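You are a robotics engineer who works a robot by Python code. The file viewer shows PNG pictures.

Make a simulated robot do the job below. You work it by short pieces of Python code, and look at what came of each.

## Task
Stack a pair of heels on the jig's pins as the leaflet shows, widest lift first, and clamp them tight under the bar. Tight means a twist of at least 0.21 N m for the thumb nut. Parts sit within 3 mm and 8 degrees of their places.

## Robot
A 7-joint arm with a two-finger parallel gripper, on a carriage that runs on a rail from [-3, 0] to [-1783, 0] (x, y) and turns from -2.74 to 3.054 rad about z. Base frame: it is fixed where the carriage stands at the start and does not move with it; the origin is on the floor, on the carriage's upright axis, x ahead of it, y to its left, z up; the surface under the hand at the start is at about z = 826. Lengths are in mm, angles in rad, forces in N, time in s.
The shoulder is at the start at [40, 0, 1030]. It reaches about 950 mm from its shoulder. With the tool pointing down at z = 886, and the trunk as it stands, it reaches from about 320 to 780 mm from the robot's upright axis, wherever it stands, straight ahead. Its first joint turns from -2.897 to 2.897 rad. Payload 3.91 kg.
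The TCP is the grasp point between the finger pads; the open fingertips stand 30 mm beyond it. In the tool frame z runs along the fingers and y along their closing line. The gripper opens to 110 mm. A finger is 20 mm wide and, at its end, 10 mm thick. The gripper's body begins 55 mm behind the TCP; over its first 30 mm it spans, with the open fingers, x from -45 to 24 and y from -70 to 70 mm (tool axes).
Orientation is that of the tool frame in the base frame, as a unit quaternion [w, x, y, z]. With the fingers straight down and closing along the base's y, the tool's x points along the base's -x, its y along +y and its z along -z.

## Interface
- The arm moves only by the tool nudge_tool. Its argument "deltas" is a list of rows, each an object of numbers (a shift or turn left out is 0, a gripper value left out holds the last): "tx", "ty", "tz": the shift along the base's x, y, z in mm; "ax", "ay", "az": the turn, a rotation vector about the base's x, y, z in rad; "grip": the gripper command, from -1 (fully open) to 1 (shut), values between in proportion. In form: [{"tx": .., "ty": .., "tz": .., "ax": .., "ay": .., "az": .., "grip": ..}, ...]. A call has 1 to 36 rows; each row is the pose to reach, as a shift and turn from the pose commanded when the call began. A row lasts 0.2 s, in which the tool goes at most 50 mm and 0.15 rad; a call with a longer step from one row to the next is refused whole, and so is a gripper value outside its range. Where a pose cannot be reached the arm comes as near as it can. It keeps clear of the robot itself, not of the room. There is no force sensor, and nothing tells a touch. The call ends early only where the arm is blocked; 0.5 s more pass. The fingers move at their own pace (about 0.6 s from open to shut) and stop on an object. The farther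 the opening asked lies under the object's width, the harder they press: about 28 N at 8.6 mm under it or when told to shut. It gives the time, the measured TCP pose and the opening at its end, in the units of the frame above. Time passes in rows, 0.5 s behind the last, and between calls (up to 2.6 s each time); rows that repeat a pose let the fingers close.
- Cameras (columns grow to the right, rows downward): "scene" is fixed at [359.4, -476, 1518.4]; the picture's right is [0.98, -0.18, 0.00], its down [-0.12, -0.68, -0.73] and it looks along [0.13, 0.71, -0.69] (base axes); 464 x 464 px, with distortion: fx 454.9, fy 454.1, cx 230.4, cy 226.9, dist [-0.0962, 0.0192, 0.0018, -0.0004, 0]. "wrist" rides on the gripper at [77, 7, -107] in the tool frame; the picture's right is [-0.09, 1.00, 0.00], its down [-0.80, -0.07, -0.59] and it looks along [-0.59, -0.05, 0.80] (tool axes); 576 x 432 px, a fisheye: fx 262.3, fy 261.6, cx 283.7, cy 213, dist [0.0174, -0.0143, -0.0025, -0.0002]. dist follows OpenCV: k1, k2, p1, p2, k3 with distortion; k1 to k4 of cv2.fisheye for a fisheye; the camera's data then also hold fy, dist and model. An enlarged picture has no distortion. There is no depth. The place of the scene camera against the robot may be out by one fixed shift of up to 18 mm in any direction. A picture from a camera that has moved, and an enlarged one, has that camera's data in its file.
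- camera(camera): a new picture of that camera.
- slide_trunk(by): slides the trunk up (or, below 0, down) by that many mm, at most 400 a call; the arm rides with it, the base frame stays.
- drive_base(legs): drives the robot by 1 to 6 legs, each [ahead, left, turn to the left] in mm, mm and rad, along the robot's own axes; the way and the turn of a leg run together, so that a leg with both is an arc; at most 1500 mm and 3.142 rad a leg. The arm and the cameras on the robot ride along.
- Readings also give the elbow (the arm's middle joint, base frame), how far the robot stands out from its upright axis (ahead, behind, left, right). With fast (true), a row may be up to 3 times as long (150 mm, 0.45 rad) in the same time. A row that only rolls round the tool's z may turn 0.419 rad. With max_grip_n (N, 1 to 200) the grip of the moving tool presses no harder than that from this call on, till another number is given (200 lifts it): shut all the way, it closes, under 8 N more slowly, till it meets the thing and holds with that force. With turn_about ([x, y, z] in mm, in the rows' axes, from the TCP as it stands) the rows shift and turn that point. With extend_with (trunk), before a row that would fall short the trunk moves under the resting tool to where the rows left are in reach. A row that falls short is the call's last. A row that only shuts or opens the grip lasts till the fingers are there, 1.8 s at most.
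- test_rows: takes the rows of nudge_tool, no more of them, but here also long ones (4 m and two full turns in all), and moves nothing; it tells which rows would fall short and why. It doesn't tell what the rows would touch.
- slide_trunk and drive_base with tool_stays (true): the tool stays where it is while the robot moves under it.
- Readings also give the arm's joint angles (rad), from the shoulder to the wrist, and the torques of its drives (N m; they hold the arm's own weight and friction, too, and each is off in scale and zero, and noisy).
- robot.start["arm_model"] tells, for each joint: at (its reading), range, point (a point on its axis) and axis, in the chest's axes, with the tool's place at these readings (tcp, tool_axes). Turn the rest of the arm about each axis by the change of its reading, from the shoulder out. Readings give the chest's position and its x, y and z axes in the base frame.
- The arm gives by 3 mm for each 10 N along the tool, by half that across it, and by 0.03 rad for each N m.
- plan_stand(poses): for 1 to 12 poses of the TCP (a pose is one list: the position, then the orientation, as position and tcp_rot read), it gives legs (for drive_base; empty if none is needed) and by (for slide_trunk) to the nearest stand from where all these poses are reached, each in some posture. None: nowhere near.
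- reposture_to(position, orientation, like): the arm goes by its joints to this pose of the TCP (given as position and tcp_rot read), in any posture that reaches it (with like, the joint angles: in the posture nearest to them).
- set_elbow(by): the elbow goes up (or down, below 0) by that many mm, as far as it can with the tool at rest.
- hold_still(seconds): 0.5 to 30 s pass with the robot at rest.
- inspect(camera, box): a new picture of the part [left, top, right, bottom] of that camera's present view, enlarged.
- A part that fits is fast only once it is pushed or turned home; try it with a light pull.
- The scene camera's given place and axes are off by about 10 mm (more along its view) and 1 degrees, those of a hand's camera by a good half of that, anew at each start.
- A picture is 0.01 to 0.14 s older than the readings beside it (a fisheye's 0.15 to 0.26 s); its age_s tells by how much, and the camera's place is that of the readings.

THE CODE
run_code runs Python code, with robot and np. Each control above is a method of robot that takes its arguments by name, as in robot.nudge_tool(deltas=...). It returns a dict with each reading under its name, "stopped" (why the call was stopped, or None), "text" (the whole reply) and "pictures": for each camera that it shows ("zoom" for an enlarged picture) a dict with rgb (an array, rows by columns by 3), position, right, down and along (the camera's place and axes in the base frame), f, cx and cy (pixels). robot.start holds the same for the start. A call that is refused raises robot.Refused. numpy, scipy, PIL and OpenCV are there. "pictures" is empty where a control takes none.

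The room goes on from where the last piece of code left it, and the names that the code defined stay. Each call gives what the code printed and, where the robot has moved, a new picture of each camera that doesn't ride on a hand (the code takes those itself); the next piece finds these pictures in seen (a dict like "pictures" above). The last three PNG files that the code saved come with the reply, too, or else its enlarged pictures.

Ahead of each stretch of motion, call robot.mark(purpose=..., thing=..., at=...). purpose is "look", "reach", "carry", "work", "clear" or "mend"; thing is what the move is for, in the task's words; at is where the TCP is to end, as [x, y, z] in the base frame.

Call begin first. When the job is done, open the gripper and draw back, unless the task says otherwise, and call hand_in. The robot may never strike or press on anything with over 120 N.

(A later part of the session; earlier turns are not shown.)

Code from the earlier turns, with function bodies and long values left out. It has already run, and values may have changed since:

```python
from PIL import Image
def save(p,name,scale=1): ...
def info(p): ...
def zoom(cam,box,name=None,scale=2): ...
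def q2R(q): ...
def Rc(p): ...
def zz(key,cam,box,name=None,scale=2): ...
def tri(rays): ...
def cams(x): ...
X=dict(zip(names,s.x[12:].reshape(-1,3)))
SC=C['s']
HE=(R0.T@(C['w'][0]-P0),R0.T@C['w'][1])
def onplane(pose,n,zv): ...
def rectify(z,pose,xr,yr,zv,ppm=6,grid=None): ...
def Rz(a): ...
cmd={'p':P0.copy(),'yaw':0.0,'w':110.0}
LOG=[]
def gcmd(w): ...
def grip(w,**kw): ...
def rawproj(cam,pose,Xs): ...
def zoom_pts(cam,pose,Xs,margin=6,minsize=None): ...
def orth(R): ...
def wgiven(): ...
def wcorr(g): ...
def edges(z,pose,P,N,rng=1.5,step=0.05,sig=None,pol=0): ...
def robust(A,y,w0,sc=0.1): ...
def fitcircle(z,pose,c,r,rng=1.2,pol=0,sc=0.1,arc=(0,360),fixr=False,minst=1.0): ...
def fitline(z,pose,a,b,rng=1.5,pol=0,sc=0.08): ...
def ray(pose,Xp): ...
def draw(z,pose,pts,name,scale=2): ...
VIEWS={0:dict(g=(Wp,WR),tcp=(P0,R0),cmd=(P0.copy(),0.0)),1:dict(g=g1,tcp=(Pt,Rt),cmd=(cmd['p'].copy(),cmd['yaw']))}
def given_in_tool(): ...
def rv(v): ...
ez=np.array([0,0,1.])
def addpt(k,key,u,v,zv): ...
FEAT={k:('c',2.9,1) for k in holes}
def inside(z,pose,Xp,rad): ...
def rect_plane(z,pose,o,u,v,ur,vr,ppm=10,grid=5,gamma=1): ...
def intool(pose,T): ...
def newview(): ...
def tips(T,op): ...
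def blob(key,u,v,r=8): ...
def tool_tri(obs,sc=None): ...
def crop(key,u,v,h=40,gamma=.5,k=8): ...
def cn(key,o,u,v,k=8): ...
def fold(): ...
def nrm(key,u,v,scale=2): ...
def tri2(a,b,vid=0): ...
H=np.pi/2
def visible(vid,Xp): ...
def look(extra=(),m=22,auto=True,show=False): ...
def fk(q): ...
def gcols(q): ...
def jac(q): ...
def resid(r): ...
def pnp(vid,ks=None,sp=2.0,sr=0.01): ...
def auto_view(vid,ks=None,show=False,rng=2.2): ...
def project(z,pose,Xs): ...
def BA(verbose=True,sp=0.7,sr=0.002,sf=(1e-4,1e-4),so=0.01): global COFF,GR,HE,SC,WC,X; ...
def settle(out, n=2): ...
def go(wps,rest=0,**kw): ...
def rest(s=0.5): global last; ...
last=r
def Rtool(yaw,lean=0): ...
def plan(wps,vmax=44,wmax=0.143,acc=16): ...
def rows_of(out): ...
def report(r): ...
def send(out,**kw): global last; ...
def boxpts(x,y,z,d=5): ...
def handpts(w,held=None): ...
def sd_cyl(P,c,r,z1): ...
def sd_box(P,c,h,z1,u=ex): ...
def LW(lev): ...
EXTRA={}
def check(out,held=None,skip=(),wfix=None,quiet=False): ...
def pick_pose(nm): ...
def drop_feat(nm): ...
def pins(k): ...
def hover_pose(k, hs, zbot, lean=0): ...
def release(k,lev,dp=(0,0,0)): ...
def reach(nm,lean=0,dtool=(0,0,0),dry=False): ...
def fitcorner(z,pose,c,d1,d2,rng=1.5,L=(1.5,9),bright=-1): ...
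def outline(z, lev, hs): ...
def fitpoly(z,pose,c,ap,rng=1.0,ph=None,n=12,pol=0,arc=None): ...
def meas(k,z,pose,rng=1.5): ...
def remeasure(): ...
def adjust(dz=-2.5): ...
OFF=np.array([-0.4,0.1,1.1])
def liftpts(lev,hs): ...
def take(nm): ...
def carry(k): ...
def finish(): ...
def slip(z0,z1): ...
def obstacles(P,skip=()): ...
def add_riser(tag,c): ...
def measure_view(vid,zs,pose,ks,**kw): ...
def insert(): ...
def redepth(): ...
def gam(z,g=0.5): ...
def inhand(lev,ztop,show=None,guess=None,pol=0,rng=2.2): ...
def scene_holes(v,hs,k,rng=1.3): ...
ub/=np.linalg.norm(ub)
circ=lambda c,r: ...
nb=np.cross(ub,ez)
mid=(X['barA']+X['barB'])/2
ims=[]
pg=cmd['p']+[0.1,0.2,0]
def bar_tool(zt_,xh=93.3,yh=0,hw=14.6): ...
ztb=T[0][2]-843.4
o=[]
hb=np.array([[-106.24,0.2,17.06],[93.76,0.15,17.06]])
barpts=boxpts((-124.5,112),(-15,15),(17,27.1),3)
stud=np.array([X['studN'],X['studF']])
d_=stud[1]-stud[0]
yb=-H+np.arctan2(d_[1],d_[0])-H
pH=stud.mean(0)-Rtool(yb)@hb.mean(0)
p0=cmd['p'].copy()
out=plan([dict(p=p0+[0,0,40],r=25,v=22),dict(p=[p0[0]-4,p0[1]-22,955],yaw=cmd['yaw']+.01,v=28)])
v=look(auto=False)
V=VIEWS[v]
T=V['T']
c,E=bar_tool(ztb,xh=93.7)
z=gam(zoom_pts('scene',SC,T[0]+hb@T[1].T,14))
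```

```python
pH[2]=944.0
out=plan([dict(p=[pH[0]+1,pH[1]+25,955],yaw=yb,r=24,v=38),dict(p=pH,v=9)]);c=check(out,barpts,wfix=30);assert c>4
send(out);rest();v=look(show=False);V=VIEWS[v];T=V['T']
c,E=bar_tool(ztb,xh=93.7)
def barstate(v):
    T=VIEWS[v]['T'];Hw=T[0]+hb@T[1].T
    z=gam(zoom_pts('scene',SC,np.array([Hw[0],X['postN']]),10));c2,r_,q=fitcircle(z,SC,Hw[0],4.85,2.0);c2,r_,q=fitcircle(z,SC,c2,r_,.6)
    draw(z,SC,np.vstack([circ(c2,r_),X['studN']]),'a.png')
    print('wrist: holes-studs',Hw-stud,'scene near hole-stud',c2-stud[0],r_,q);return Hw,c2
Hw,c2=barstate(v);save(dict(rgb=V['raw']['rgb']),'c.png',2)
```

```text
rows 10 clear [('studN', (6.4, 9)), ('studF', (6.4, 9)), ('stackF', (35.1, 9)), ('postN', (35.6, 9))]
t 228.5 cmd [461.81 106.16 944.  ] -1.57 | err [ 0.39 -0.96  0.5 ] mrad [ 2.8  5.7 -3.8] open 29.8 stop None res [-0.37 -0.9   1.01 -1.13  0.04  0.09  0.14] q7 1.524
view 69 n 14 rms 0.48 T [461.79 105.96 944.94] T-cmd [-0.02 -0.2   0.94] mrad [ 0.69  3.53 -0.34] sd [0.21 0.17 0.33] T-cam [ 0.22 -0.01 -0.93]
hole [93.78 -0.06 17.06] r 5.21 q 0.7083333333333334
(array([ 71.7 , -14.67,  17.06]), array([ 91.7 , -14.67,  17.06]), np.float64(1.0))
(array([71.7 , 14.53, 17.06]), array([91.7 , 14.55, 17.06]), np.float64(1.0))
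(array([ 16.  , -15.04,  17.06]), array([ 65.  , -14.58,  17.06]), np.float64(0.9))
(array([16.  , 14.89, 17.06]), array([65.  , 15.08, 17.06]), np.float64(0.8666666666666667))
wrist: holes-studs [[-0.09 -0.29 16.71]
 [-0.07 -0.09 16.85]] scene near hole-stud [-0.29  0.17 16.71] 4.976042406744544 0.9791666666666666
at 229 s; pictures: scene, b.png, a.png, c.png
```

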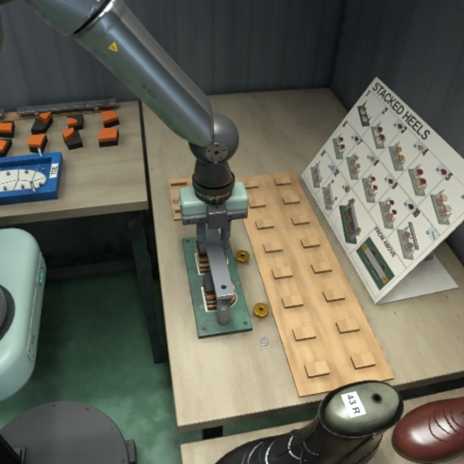

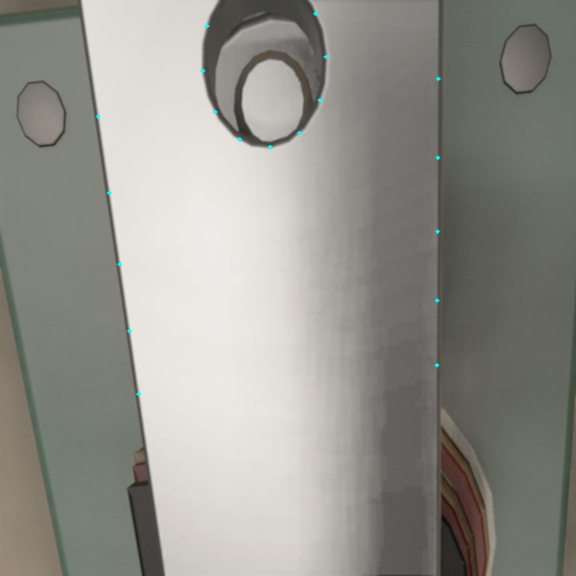

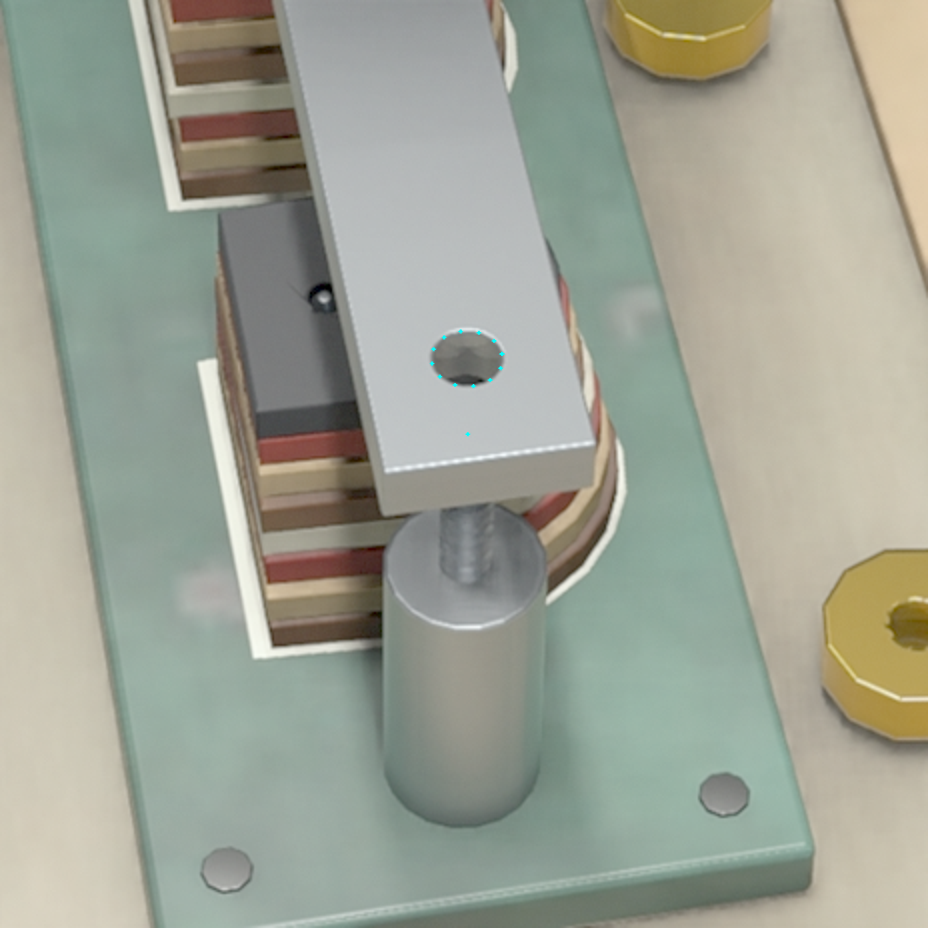

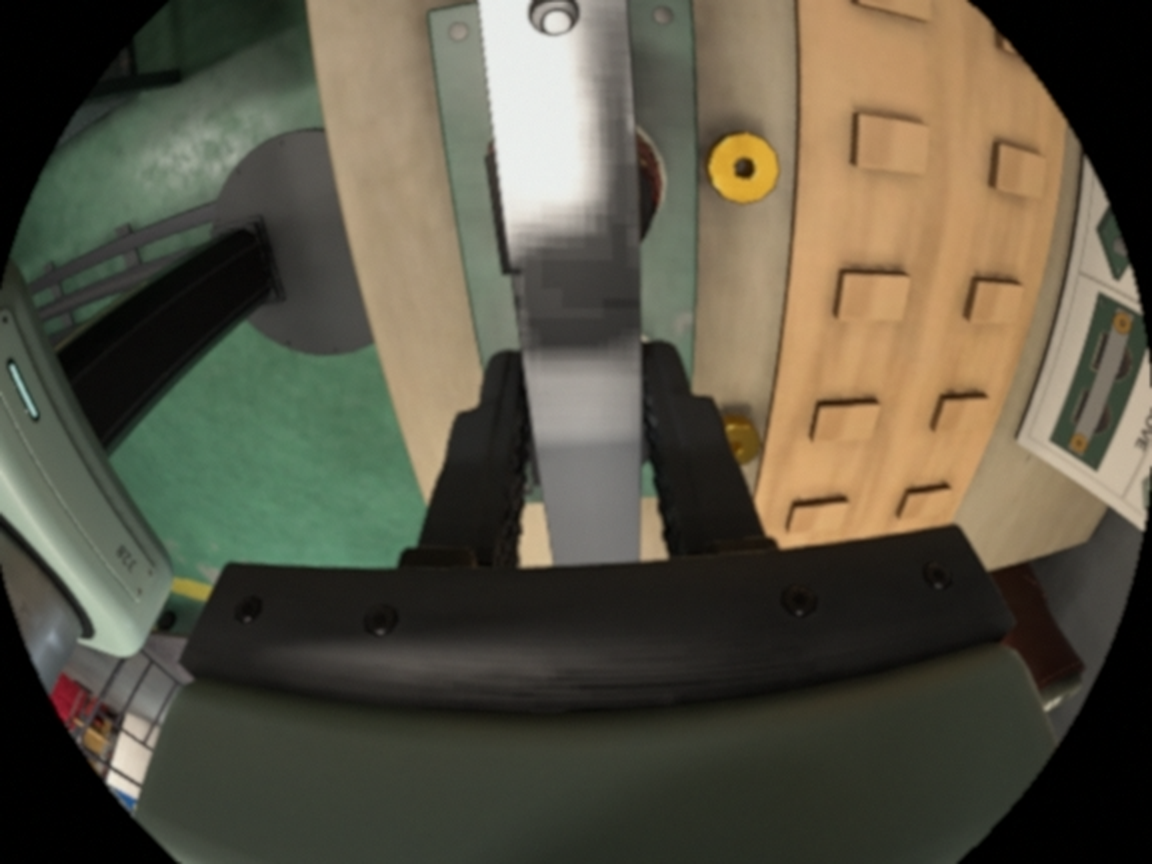

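```python
p=cmd['p']+[0.1,0.15,0]
go([dict(p=[p[0],p[1],933],v=5.5),dict(p=[p[0],p[1],912],v=10),dict(p=[p[0],p[1],907.2],v=4)]);rest();v=look();V=VIEWS[v];T=V['T']
Hw,c2=barstate(v);print('bar bottom',Hw[:,2]-10,resid(last))
z=gam(zoom_pts('wrist',V['pose'],np.array([X['studF']+[0,-25,-20],X['studF']+[0,0,0]]),14),.7);save(z,'c.png',1)
```

```text
t 230.6 cmd [461.91 106.31 907.2 ] -1.57 | err [ 2.09 -0.51  0.6 ] mrad [ 2.8  5.7 -3.8] open 29.8 stop None res [ 0.27 -1.4   0.68 -1.07  0.06 -0.03  0.07] q7 1.478
view 70 n 11 rms 0.43 T [462.49 105.42 907.79] T-cmd [ 0.58 -0.89  0.59] mrad [ 6.74 -0.46 -0.86] sd [0.3  0.29 0.45] T-cam [-0.17 -0.9  -1.19]
wrist: holes-studs [[  0.62  -0.72 -21.08]
 [  0.74  -0.53 -19.73]] scene near hole-stud [  0.85   1.03 -21.08] 5.063217799579706 0.8333333333333334
bar bottom [880.02 881.36] [-0.21 -1.09  0.5  -1.01  0.03  0.03  0.1 ]
at 231 s; pictures: scene, b.png, a.png, c.png
```

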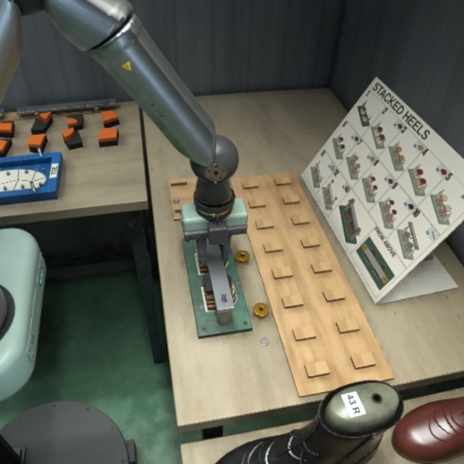

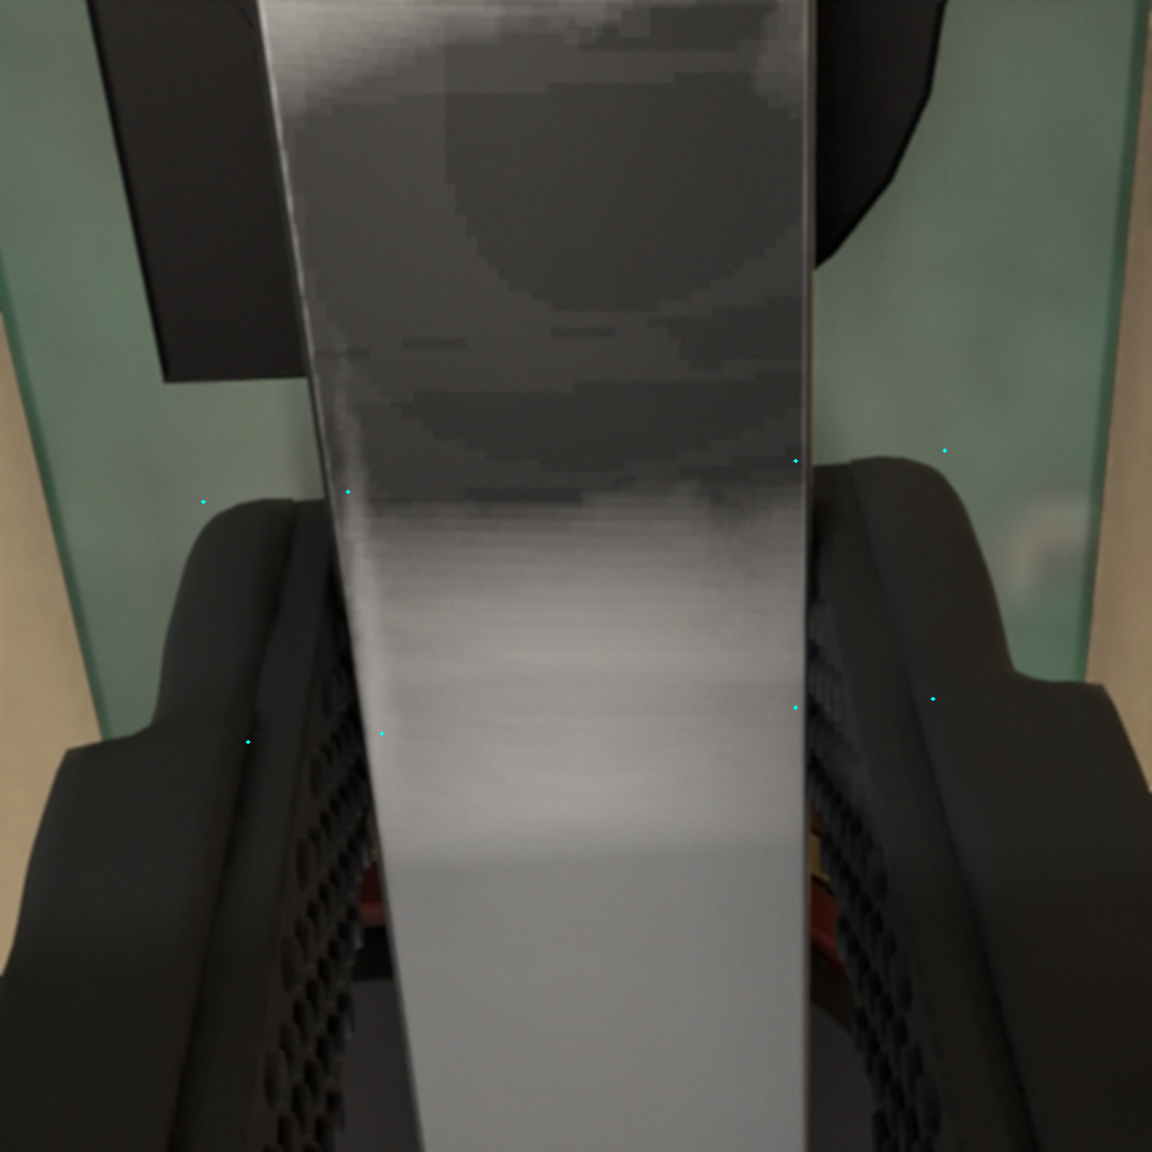

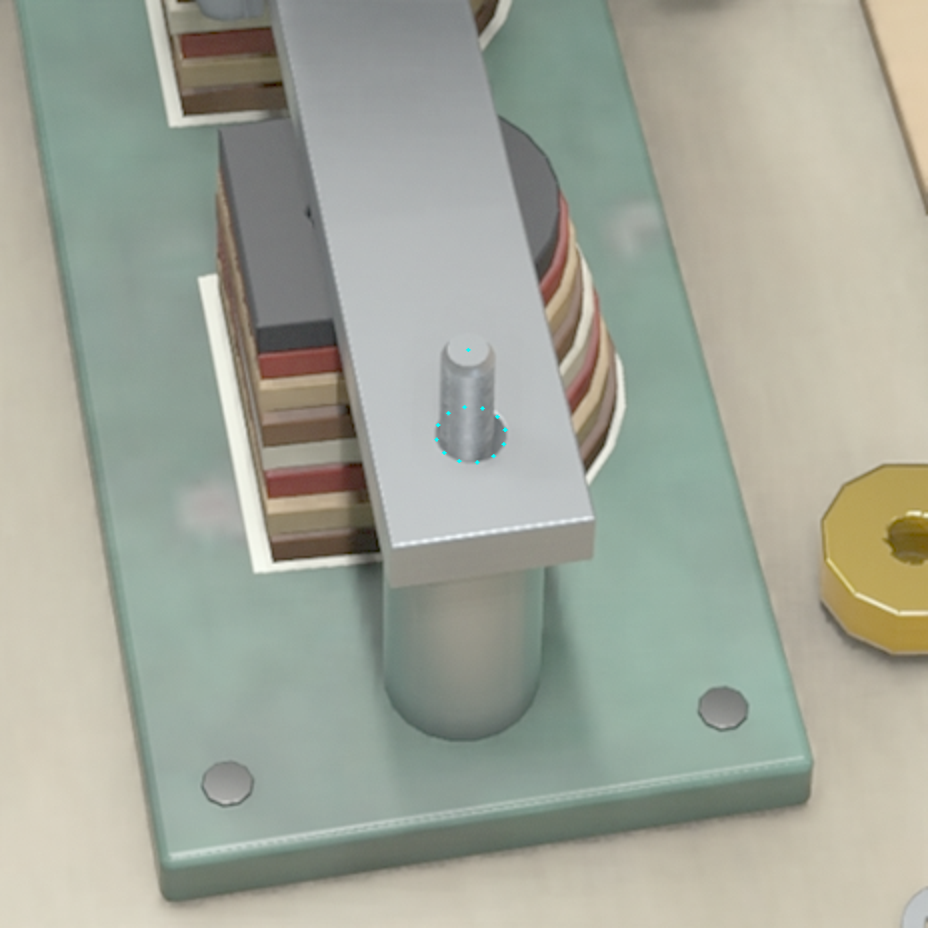

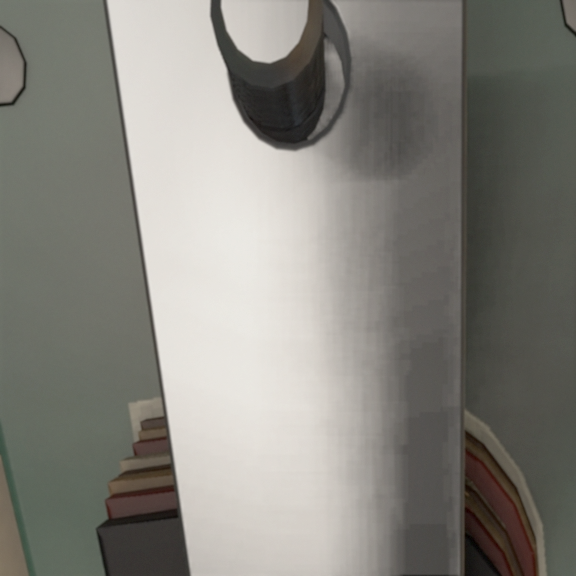

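```python
V=VIEWS[66];ims=[]
for zv in(833.2,826.8):
    ims.append(np.hstack([rectify(V['zs'],SC,(395,455),(310,380),zv,8,5),rectify(V['raw'],V['pose'],(395,455),(310,380),zv,8,5)]))
Image.fromarray(np.vstack(ims)).save('a.png')
z=gam(V['zs']);c1,r1,q1=fitcircle(z,SC,X['washB'],7.85,1.2);c1i,r1i,q1i=fitcircle(z,SC,c1,4.25,.8);print(c1,r1,q1,c1i,r1i,q1i)
c2,r2,q2=fitcircle(V['raw'],V['pose'],X['washB'],7.85,1.5);print(c2,r2,q2)
print(tri([(SC[0],c1-SC[0]),(V['pose'][0],c2-V['pose'][0])]))
```

```text
[413.83 356.41 827.52] 8.080560876583352 0.8125 [413.92 356.5  827.52] 4.207605939790368 0.6666666666666666
[413.23 357.37 827.52] 7.923973533704382 0.9375
(array([413.48, 357.1 , 827.19]), [np.float64(0.41697287893613166), np.float64(0.416972878936023)])
at 231 s; pictures: a.png
```

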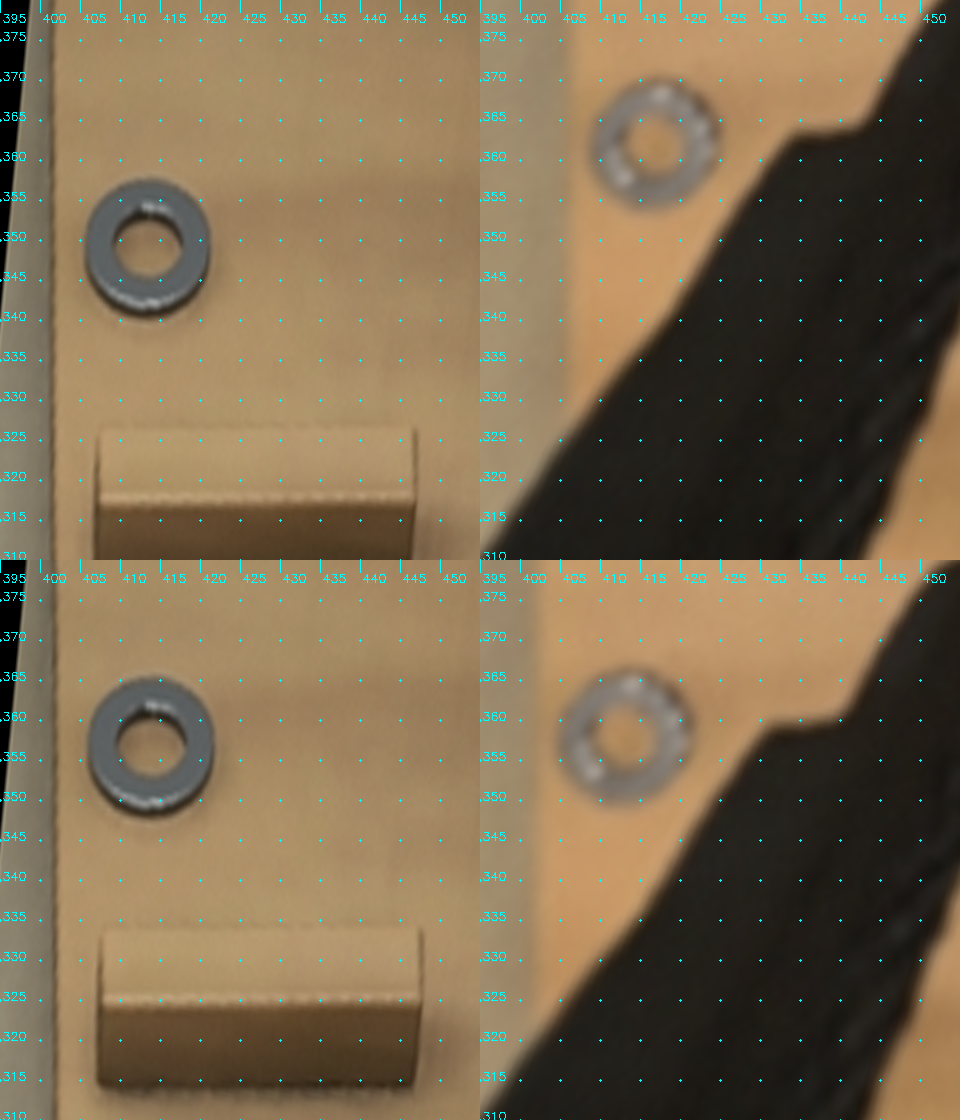

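```python
robot.mark(purpose='clear',thing='bar',at=list(cmd['p']-[0,0,.6]))
p=cmd['p']-[0.3,0,.6];send([np.r_[p,cmd['yaw'],cmd['w']],np.r_[p,cmd['yaw'],cmd['w']],np.r_[p,cmd['yaw'],40]])
EXTRA['bar']=lambda P:sd_box(P,np.array([462.3,100,0]),(15.1,118.5),891.4)
EXTRA['rib1']=lambda P:sd_box(P,np.array([427,321.7,0]),(20.5,5),833.4);EXTRA['rib2']=lambda P:sd_box(P,np.array([427,417,0]),(20.5,6),833.4)
X['washB']=np.array([413.6,356.9,827.0]);yw=-H+0.45;ph=np.r_[X['washB'][:2],868]-OFF;p0=cmd['p'].copy()
out=plan([dict(p=[p0[0],p0[1],935],r=10,v=24),dict(p=[p0[0]-8,p0[1]+50,953],r=35,w=38,yaw=-H+.05),dict(p=[432,262,953],r=45,w=30,yaw=-H+.3),dict(p=ph+[0,0,25],r=30,yaw=yw,w=25),dict(p=ph,v=14)])
c=check(out);print(np.round(out,1));t=robot.test_rows(deltas=rows_of(out[:36]))['text'];print(t)
if c>2 and 'every row' in t:
    robot.mark(purpose='reach',thing='washer for the far stud',at=list(np.r_[X['washB'][:2],855]));send(out);rest();v=look([circ(X['washB'],7.9)],auto=False)
    z=zoom_pts('scene',SC,np.array([X['postN']-[0,20,50],X['studF']]),14);save(z,'c.png',2)
```

```text
t 231.9 cmd [461.61 106.31 906.6 ] -1.57 | err [ 2.49 -0.51  0.9 ] mrad [ 1.4  4.2 -3.8] open 40.6 stop None res [ 0.44 -0.23  1.28 -0.45  0.1  -0.01 -0.01] q7 1.478
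rows 11 clear [('bar', (4.2, 0)), ('stackF', (8.7, 0)), ('studF', (12.4, 4)), ('rib1', (14.3, 10))]
[[461.6 106.3 917.2  -1.6  40.    0. ]
 [460.3 114.3 937.8  -1.6  39.7   0. ]
 [454.6 149.2 949.   -1.5  38.1   0. ]
 [446.9 189.  953.   -1.4  35.5   0. ]
 [438.8 229.  952.6  -1.3  32.5   0. ]
 [431.  268.  944.5  -1.3  29.8   0. ]
 [424.1 303.7 926.1  -1.2  27.8   0. ]
 [418.5 333.2 907.1  -1.2  26.2   0. ]
 [415.1 351.1 888.8  -1.1  25.3   0. ]
 [414.1 356.3 873.6  -1.1  25.    0. ]
 [414.  356.8 866.9  -1.1  25.    0. ]]
every row is in reach
t 234.5 cmd [414.  356.8 866.9] -1.121 | err [-0.6  1.7 -1.3] mrad [ 1.1  1.7 -5.3] open 25.7 stop None res [ 0.77 -0.81  1.13 -0.47  0.11 -0.12  0.07] q7 1.655
at 235 s; pictures: scene, b.png, a.png, c.png
```

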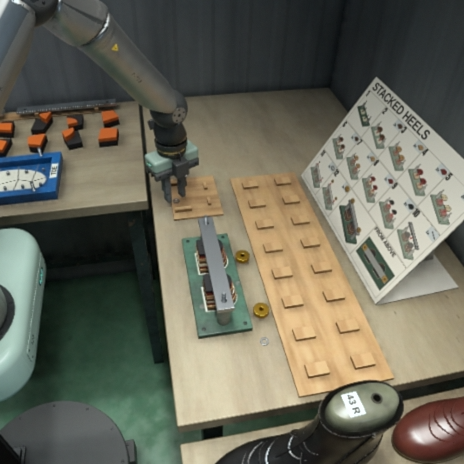

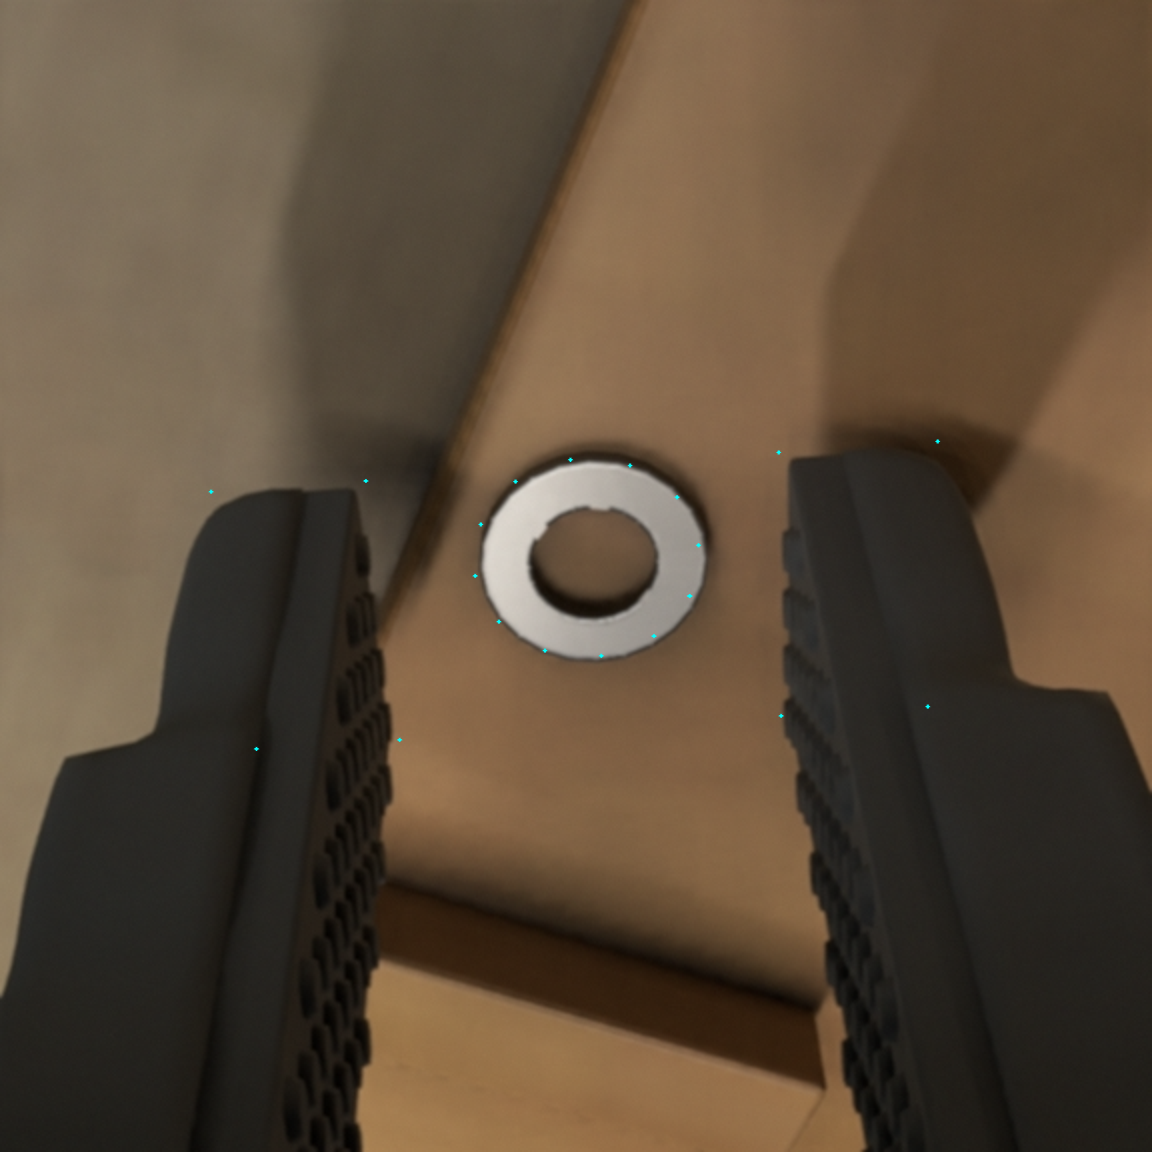

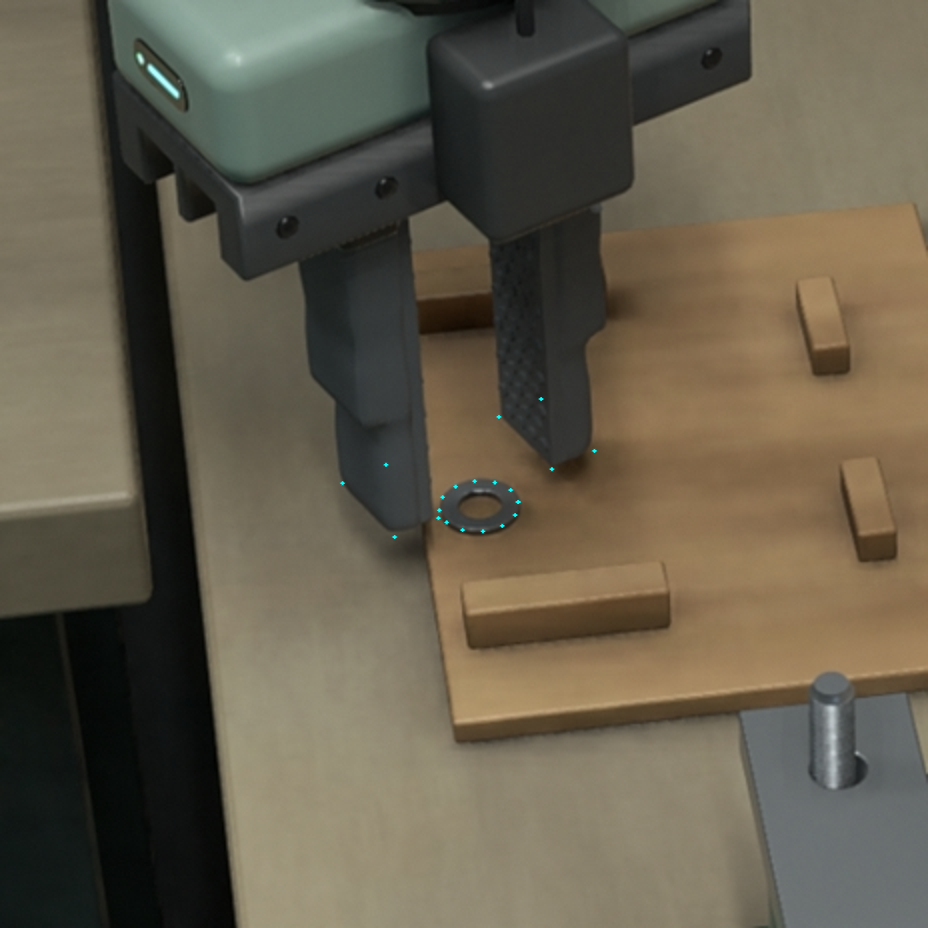

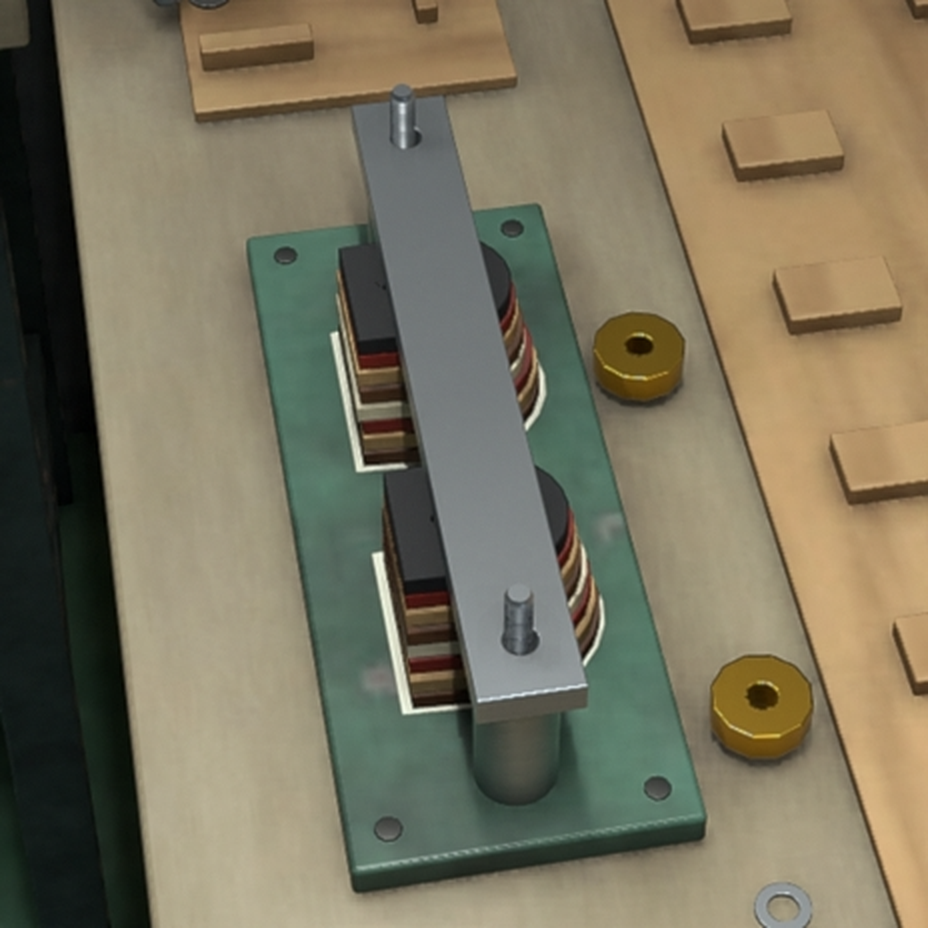

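```python
V=VIEWS[v];T=V['T']
def wash_tool(zt_,g=(0,0),rng=1.5,show='c.png'):
    h=np.array([g[0],g[1],zt_],float);z=gam(zoom_pts('wrist',HE,circ(h,9),8),.7)
    ci,ri,qi=fitcircle(z,HE,h,4.3,rng,pol=0);ci,ri,qi=fitcircle(z,HE,ci,ri,.5)
    co,ro,qo=fitcircle(z,HE,ci,7.9,.7);draw(z,HE,np.vstack([circ(ci,ri),circ(co,ro)]),show,1)
    print('in tool: inner',ci,round(ri,2),round(qi,2),'outer',co,round(ro,2),round(qo,2));return ci,co,ri,ro
ci,co,ri,ro=wash_tool(T[0][2]-827.0,((X['washB']-T[0])@T[1])[:2]);print(T[0],T[0]+T[1]@co)
for c_,r_ in LOG[:22]: print(np.round(c_['p'],1),round(c_['yaw'],2),round(c_['w'],1),r_['position'],r_['opening'],np.round(resid(r_),1))
```

```text
in tool: inner [-2.2   0.94 39.08] 4.55 0.94 outer [-2.2   0.93 39.08] 7.8 1.0
[412.39 358.33 866.08] [414.12 356.9  826.99]
[506.   68.7 925. ] 0.04 58.0 [505.1, 68.9, 924.1] 58.8 [ 0.1 -0.1  0.7 -0.1 -0.  -0.   0.1]
[507.8  68.2 863.5] 0.05 54.0 [506.6, 67.6, 863.1] 54.0 [ 0.7 -0.2  0.6 -0.8  0.1  0.   0. ]
[507.8  68.2 863.5] 0.05 32.0 [506.5, 67.5, 863.2] 40.7 [ 0.   0.3  0.7 -0.2  0.   0.1  0. ]
[600.  17. 865.] -1.52 32.0 [599.8, 18.6, 865.8] 40.7 [ 0.6 -0.2  0.9 -0.3  0.1 -0.1  0. ]
[600.  17. 865.] -1.52 52.0 [599.9, 18.7, 866.2] 52.1 [ 0.  -0.2  0.6 -0.2  0.   0.   0. ]
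[446.5  79.2 861.7] -1.57 26.0 [445.6, 80.9, 864.1] 26.3 [ 0.9  0.3  1.3 -0.9  0.1 -0.1 -0. ]
[446.3  79.2 858.8] -1.57 26.0 [446.0, 80.0, 863.3] 26.3 [ 1.3  2.8  0.6  0.9 -0.2 -0.1 -0. ]
[446.3  78.6 861.2] -1.57 9.5 [447.3, 77.1, 861.5] 14.2 [ 0.2  0.3  0.8 -0.6  0.   0.   0.1]
[528.  -50.  850.8] -1.57 9.5 [528.7, -50.6, 852.3] 14.2 [ 0.9  0.   1.3 -0.4  0.1 -0.   0. ]
[528.  -50.  849.2] -1.57 24.0 [527.5, -49.3, 850.4] 23.6 [ 0.1 -0.3  0.8 -0.3  0.   0.   0.1]
[681.8 166.2 864.4] -1.58 67.7 [681.0, 167.1, 865.7] 67.6 [ 0.4 -0.8  1.  -0.3  0.1 -0.   0.1]
[681.8 166.2 863.8] -1.58 50.7 [680.7, 166.8, 864.6] 58.8 [ 0.6 -0.3  1.1 -0.6  0.   0.   0. ]
[467.   52.7 914.1] -1.58 50.7 [467.0, 52.7, 916.2] 58.8 [-0.2 -0.4  0.6 -1.1  0.   0.1  0.1]
[466.1  53.  897.1] -1.57 50.7 [467.5, 52.8, 895.9] 58.8 [ 0.5 -1.   1.  -0.4  0.1 -0.   0. ]
[465.7  52.4 862.6] -1.57 50.7 [464.8, 52.1, 863.7] 58.8 [ 0.7 -0.2  0.9 -0.4 -0.1  0.1  0. ]
[466.2  52.7 861.9] -1.57 67.7 [466.8, 51.9, 862.6] 67.9 [ 0.2 -0.4  0.8 -0.7 -0.   0.   0.1]
[606.  240.9 863.9] 1.58 67.7 [604.7, 240.6, 866.4] 67.9 [ 0.3  0.2  0.6 -0.2  0.  -0.   0.1]
[606.  240.9 863.9] 1.58 50.7 [605.9, 242.0, 865.0] 59.0 [ 0.2 -0.6  0.5 -0.1 -0.   0.   0.1]
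[466.1 146.5 915. ] -1.57 50.7 [465.9, 145.8, 916.5] 59.2 [ 0.   0.1  1.2 -0.4  0.   0.1  0.1]
[466.2 146.3 862.5] -1.57 50.7 [465.8, 147.2, 863.0] 59.2 [ 0.9 -0.4  1.3 -0.9  0.   0.1 -0. ]
[466.2 146.5 861.7] -1.57 67.7 [466.1, 145.7, 863.4] 67.8 [ 0.4 -0.5  0.9 -0.5  0.1  0.   0.1]
[603.9  92.8 863.9] -1.57 66.3 [603.0, 92.8, 864.2] 67.1 [-0.1 -0.2  1.3 -0.2  0.   0.1  0.1]
at 235 s; pictures: c.png
```

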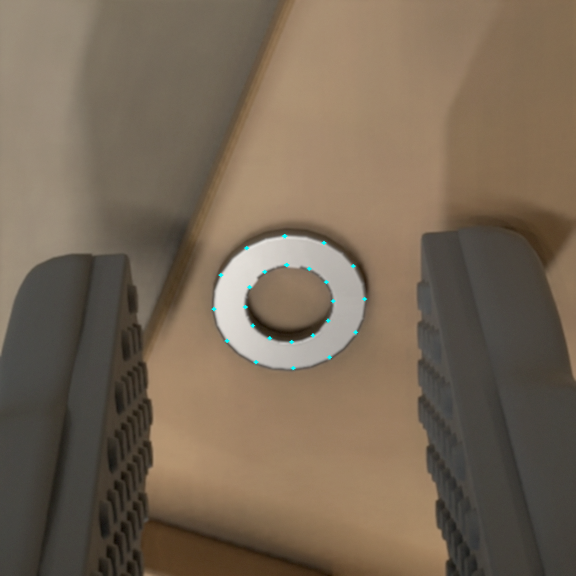

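```python
FEAT.pop('washB',None)
p=cmd['p']+[1.0,-0.8,0];p[2]=854.1
go([dict(p=p+[0,0,3],v=8),dict(p=p,v=3)]);rest();print(resid(last))
v=look([circ(X['washB'],7.9)],auto=False);T=VIEWS[v]['T'];print(T[0])
ci,co,ri,ro=wash_tool(28.4,(-0.8,0.4),2.0)
```

```text
t 235.8 cmd [415.  356.  854.1] -1.121 | err [0.2 0.3 1.9] mrad [ 3.8  2.3 -5.3] open 25.7 stop None res [ 1.52  2.7   0.83 -0.93  0.03 -0.53 -0.02] q7 1.644
[ 0.63  1.56  0.38 -0.34 -0.07 -0.48  0.05]
[414.39 356.48 855.43]
in tool: inner [ 0.98 -0.   28.4 ] 4.53 0.94 outer [ 0.98 -0.01 28.4 ] 7.76 1.0
at 236 s; pictures: scene, b.png, a.png, c.png
```

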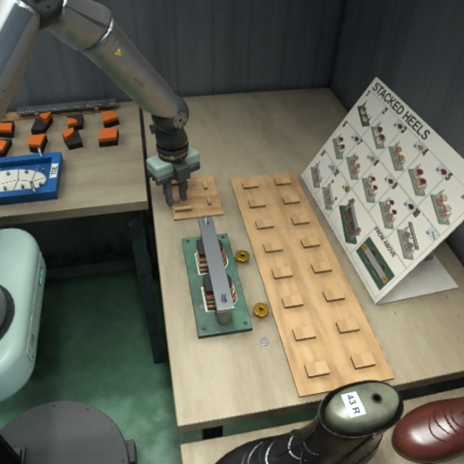

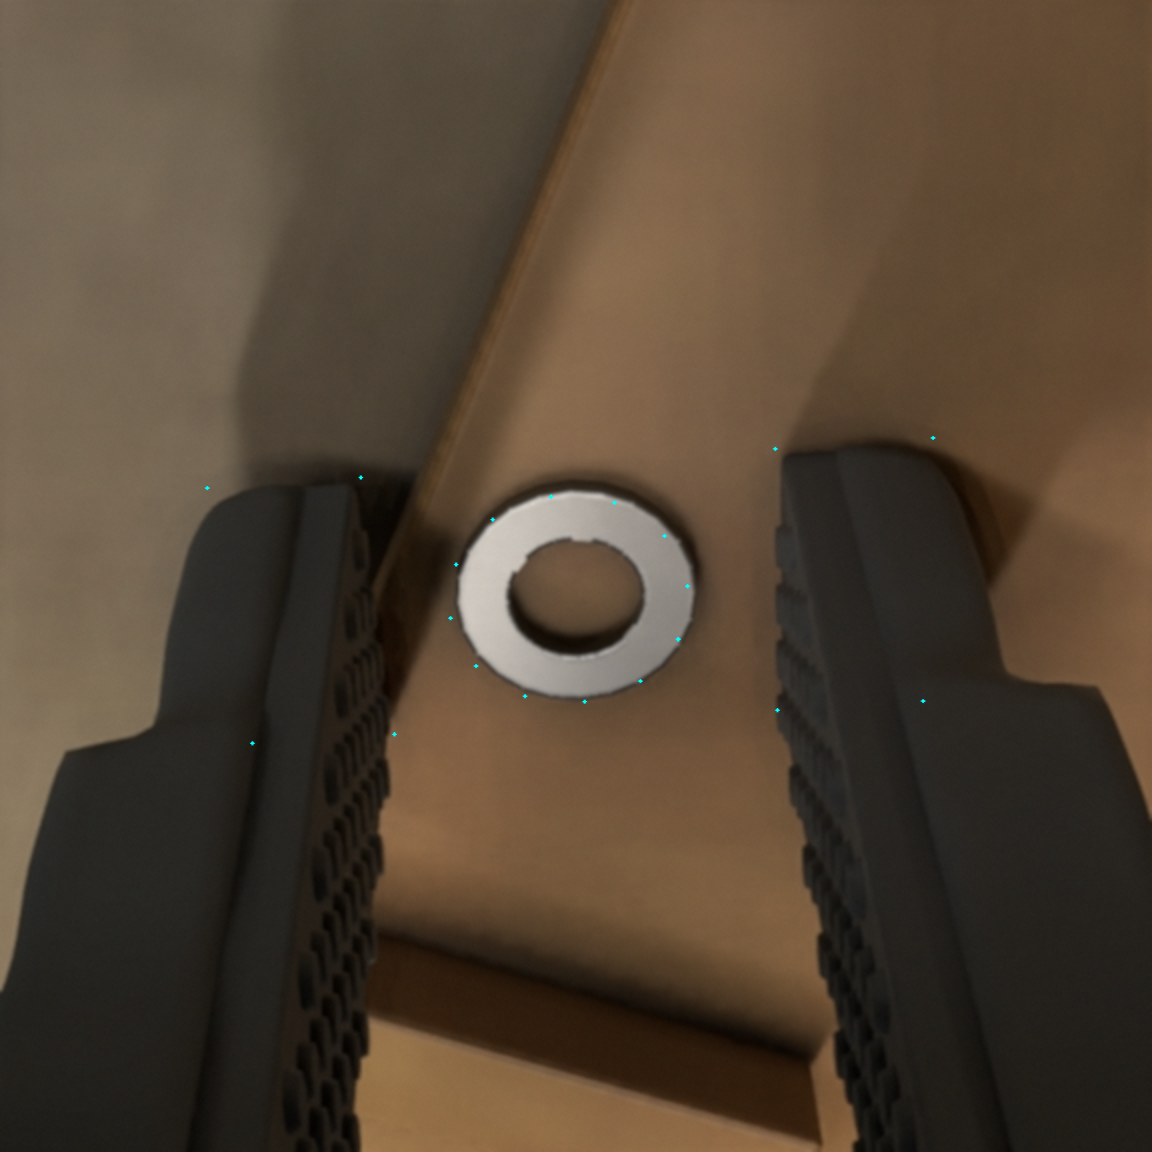

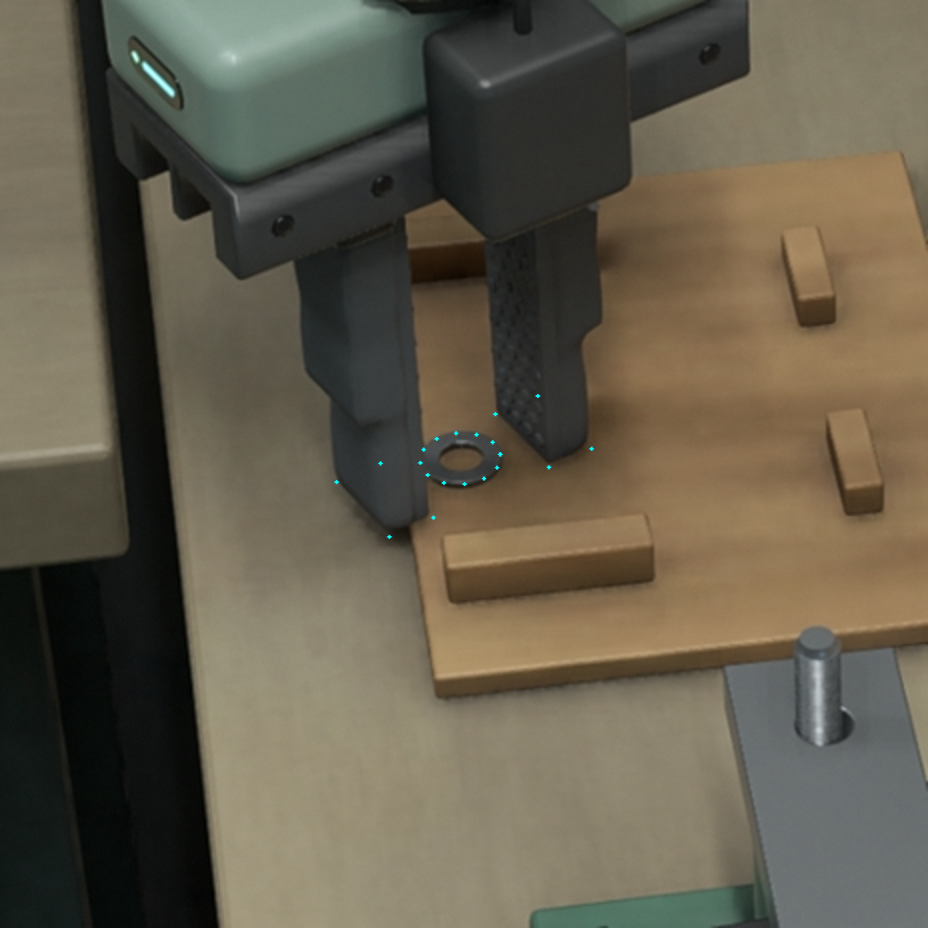

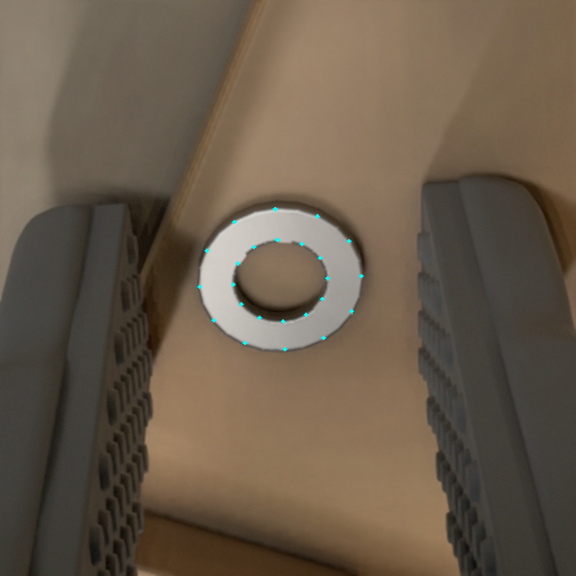

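```python
p=cmd['p']+[0,0,0.3];send([np.r_[p,cmd['yaw'],17],np.r_[p,cmd['yaw'],9.5],np.r_[p,cmd['yaw'],9.5]]);rest();print(last['opening'],resid(last))
v=look(auto=False);ci,co,ri,ro=wash_tool(28.4,(1,0),1.5)
```

```text
t 237.5 cmd [415.  356.  854.4] -1.121 | err [0.5 0.  1.8] mrad [ 1.7 -1.1  0.8] open 14.3 stop None res [ 0.86  2.32  1.11 -0.12  0.04 -0.24  0.08] q7 1.641
14.3 [ 0.14  1.59  1.16  0.02  0.01 -0.24  0.11]
in tool: inner [ 2.38  0.03 28.4 ] 4.44 0.96 outer [ 2.41 -0.12 28.4 ] 7.79 0.69
at 238 s; pictures: scene, b.png, a.png, c.png
```

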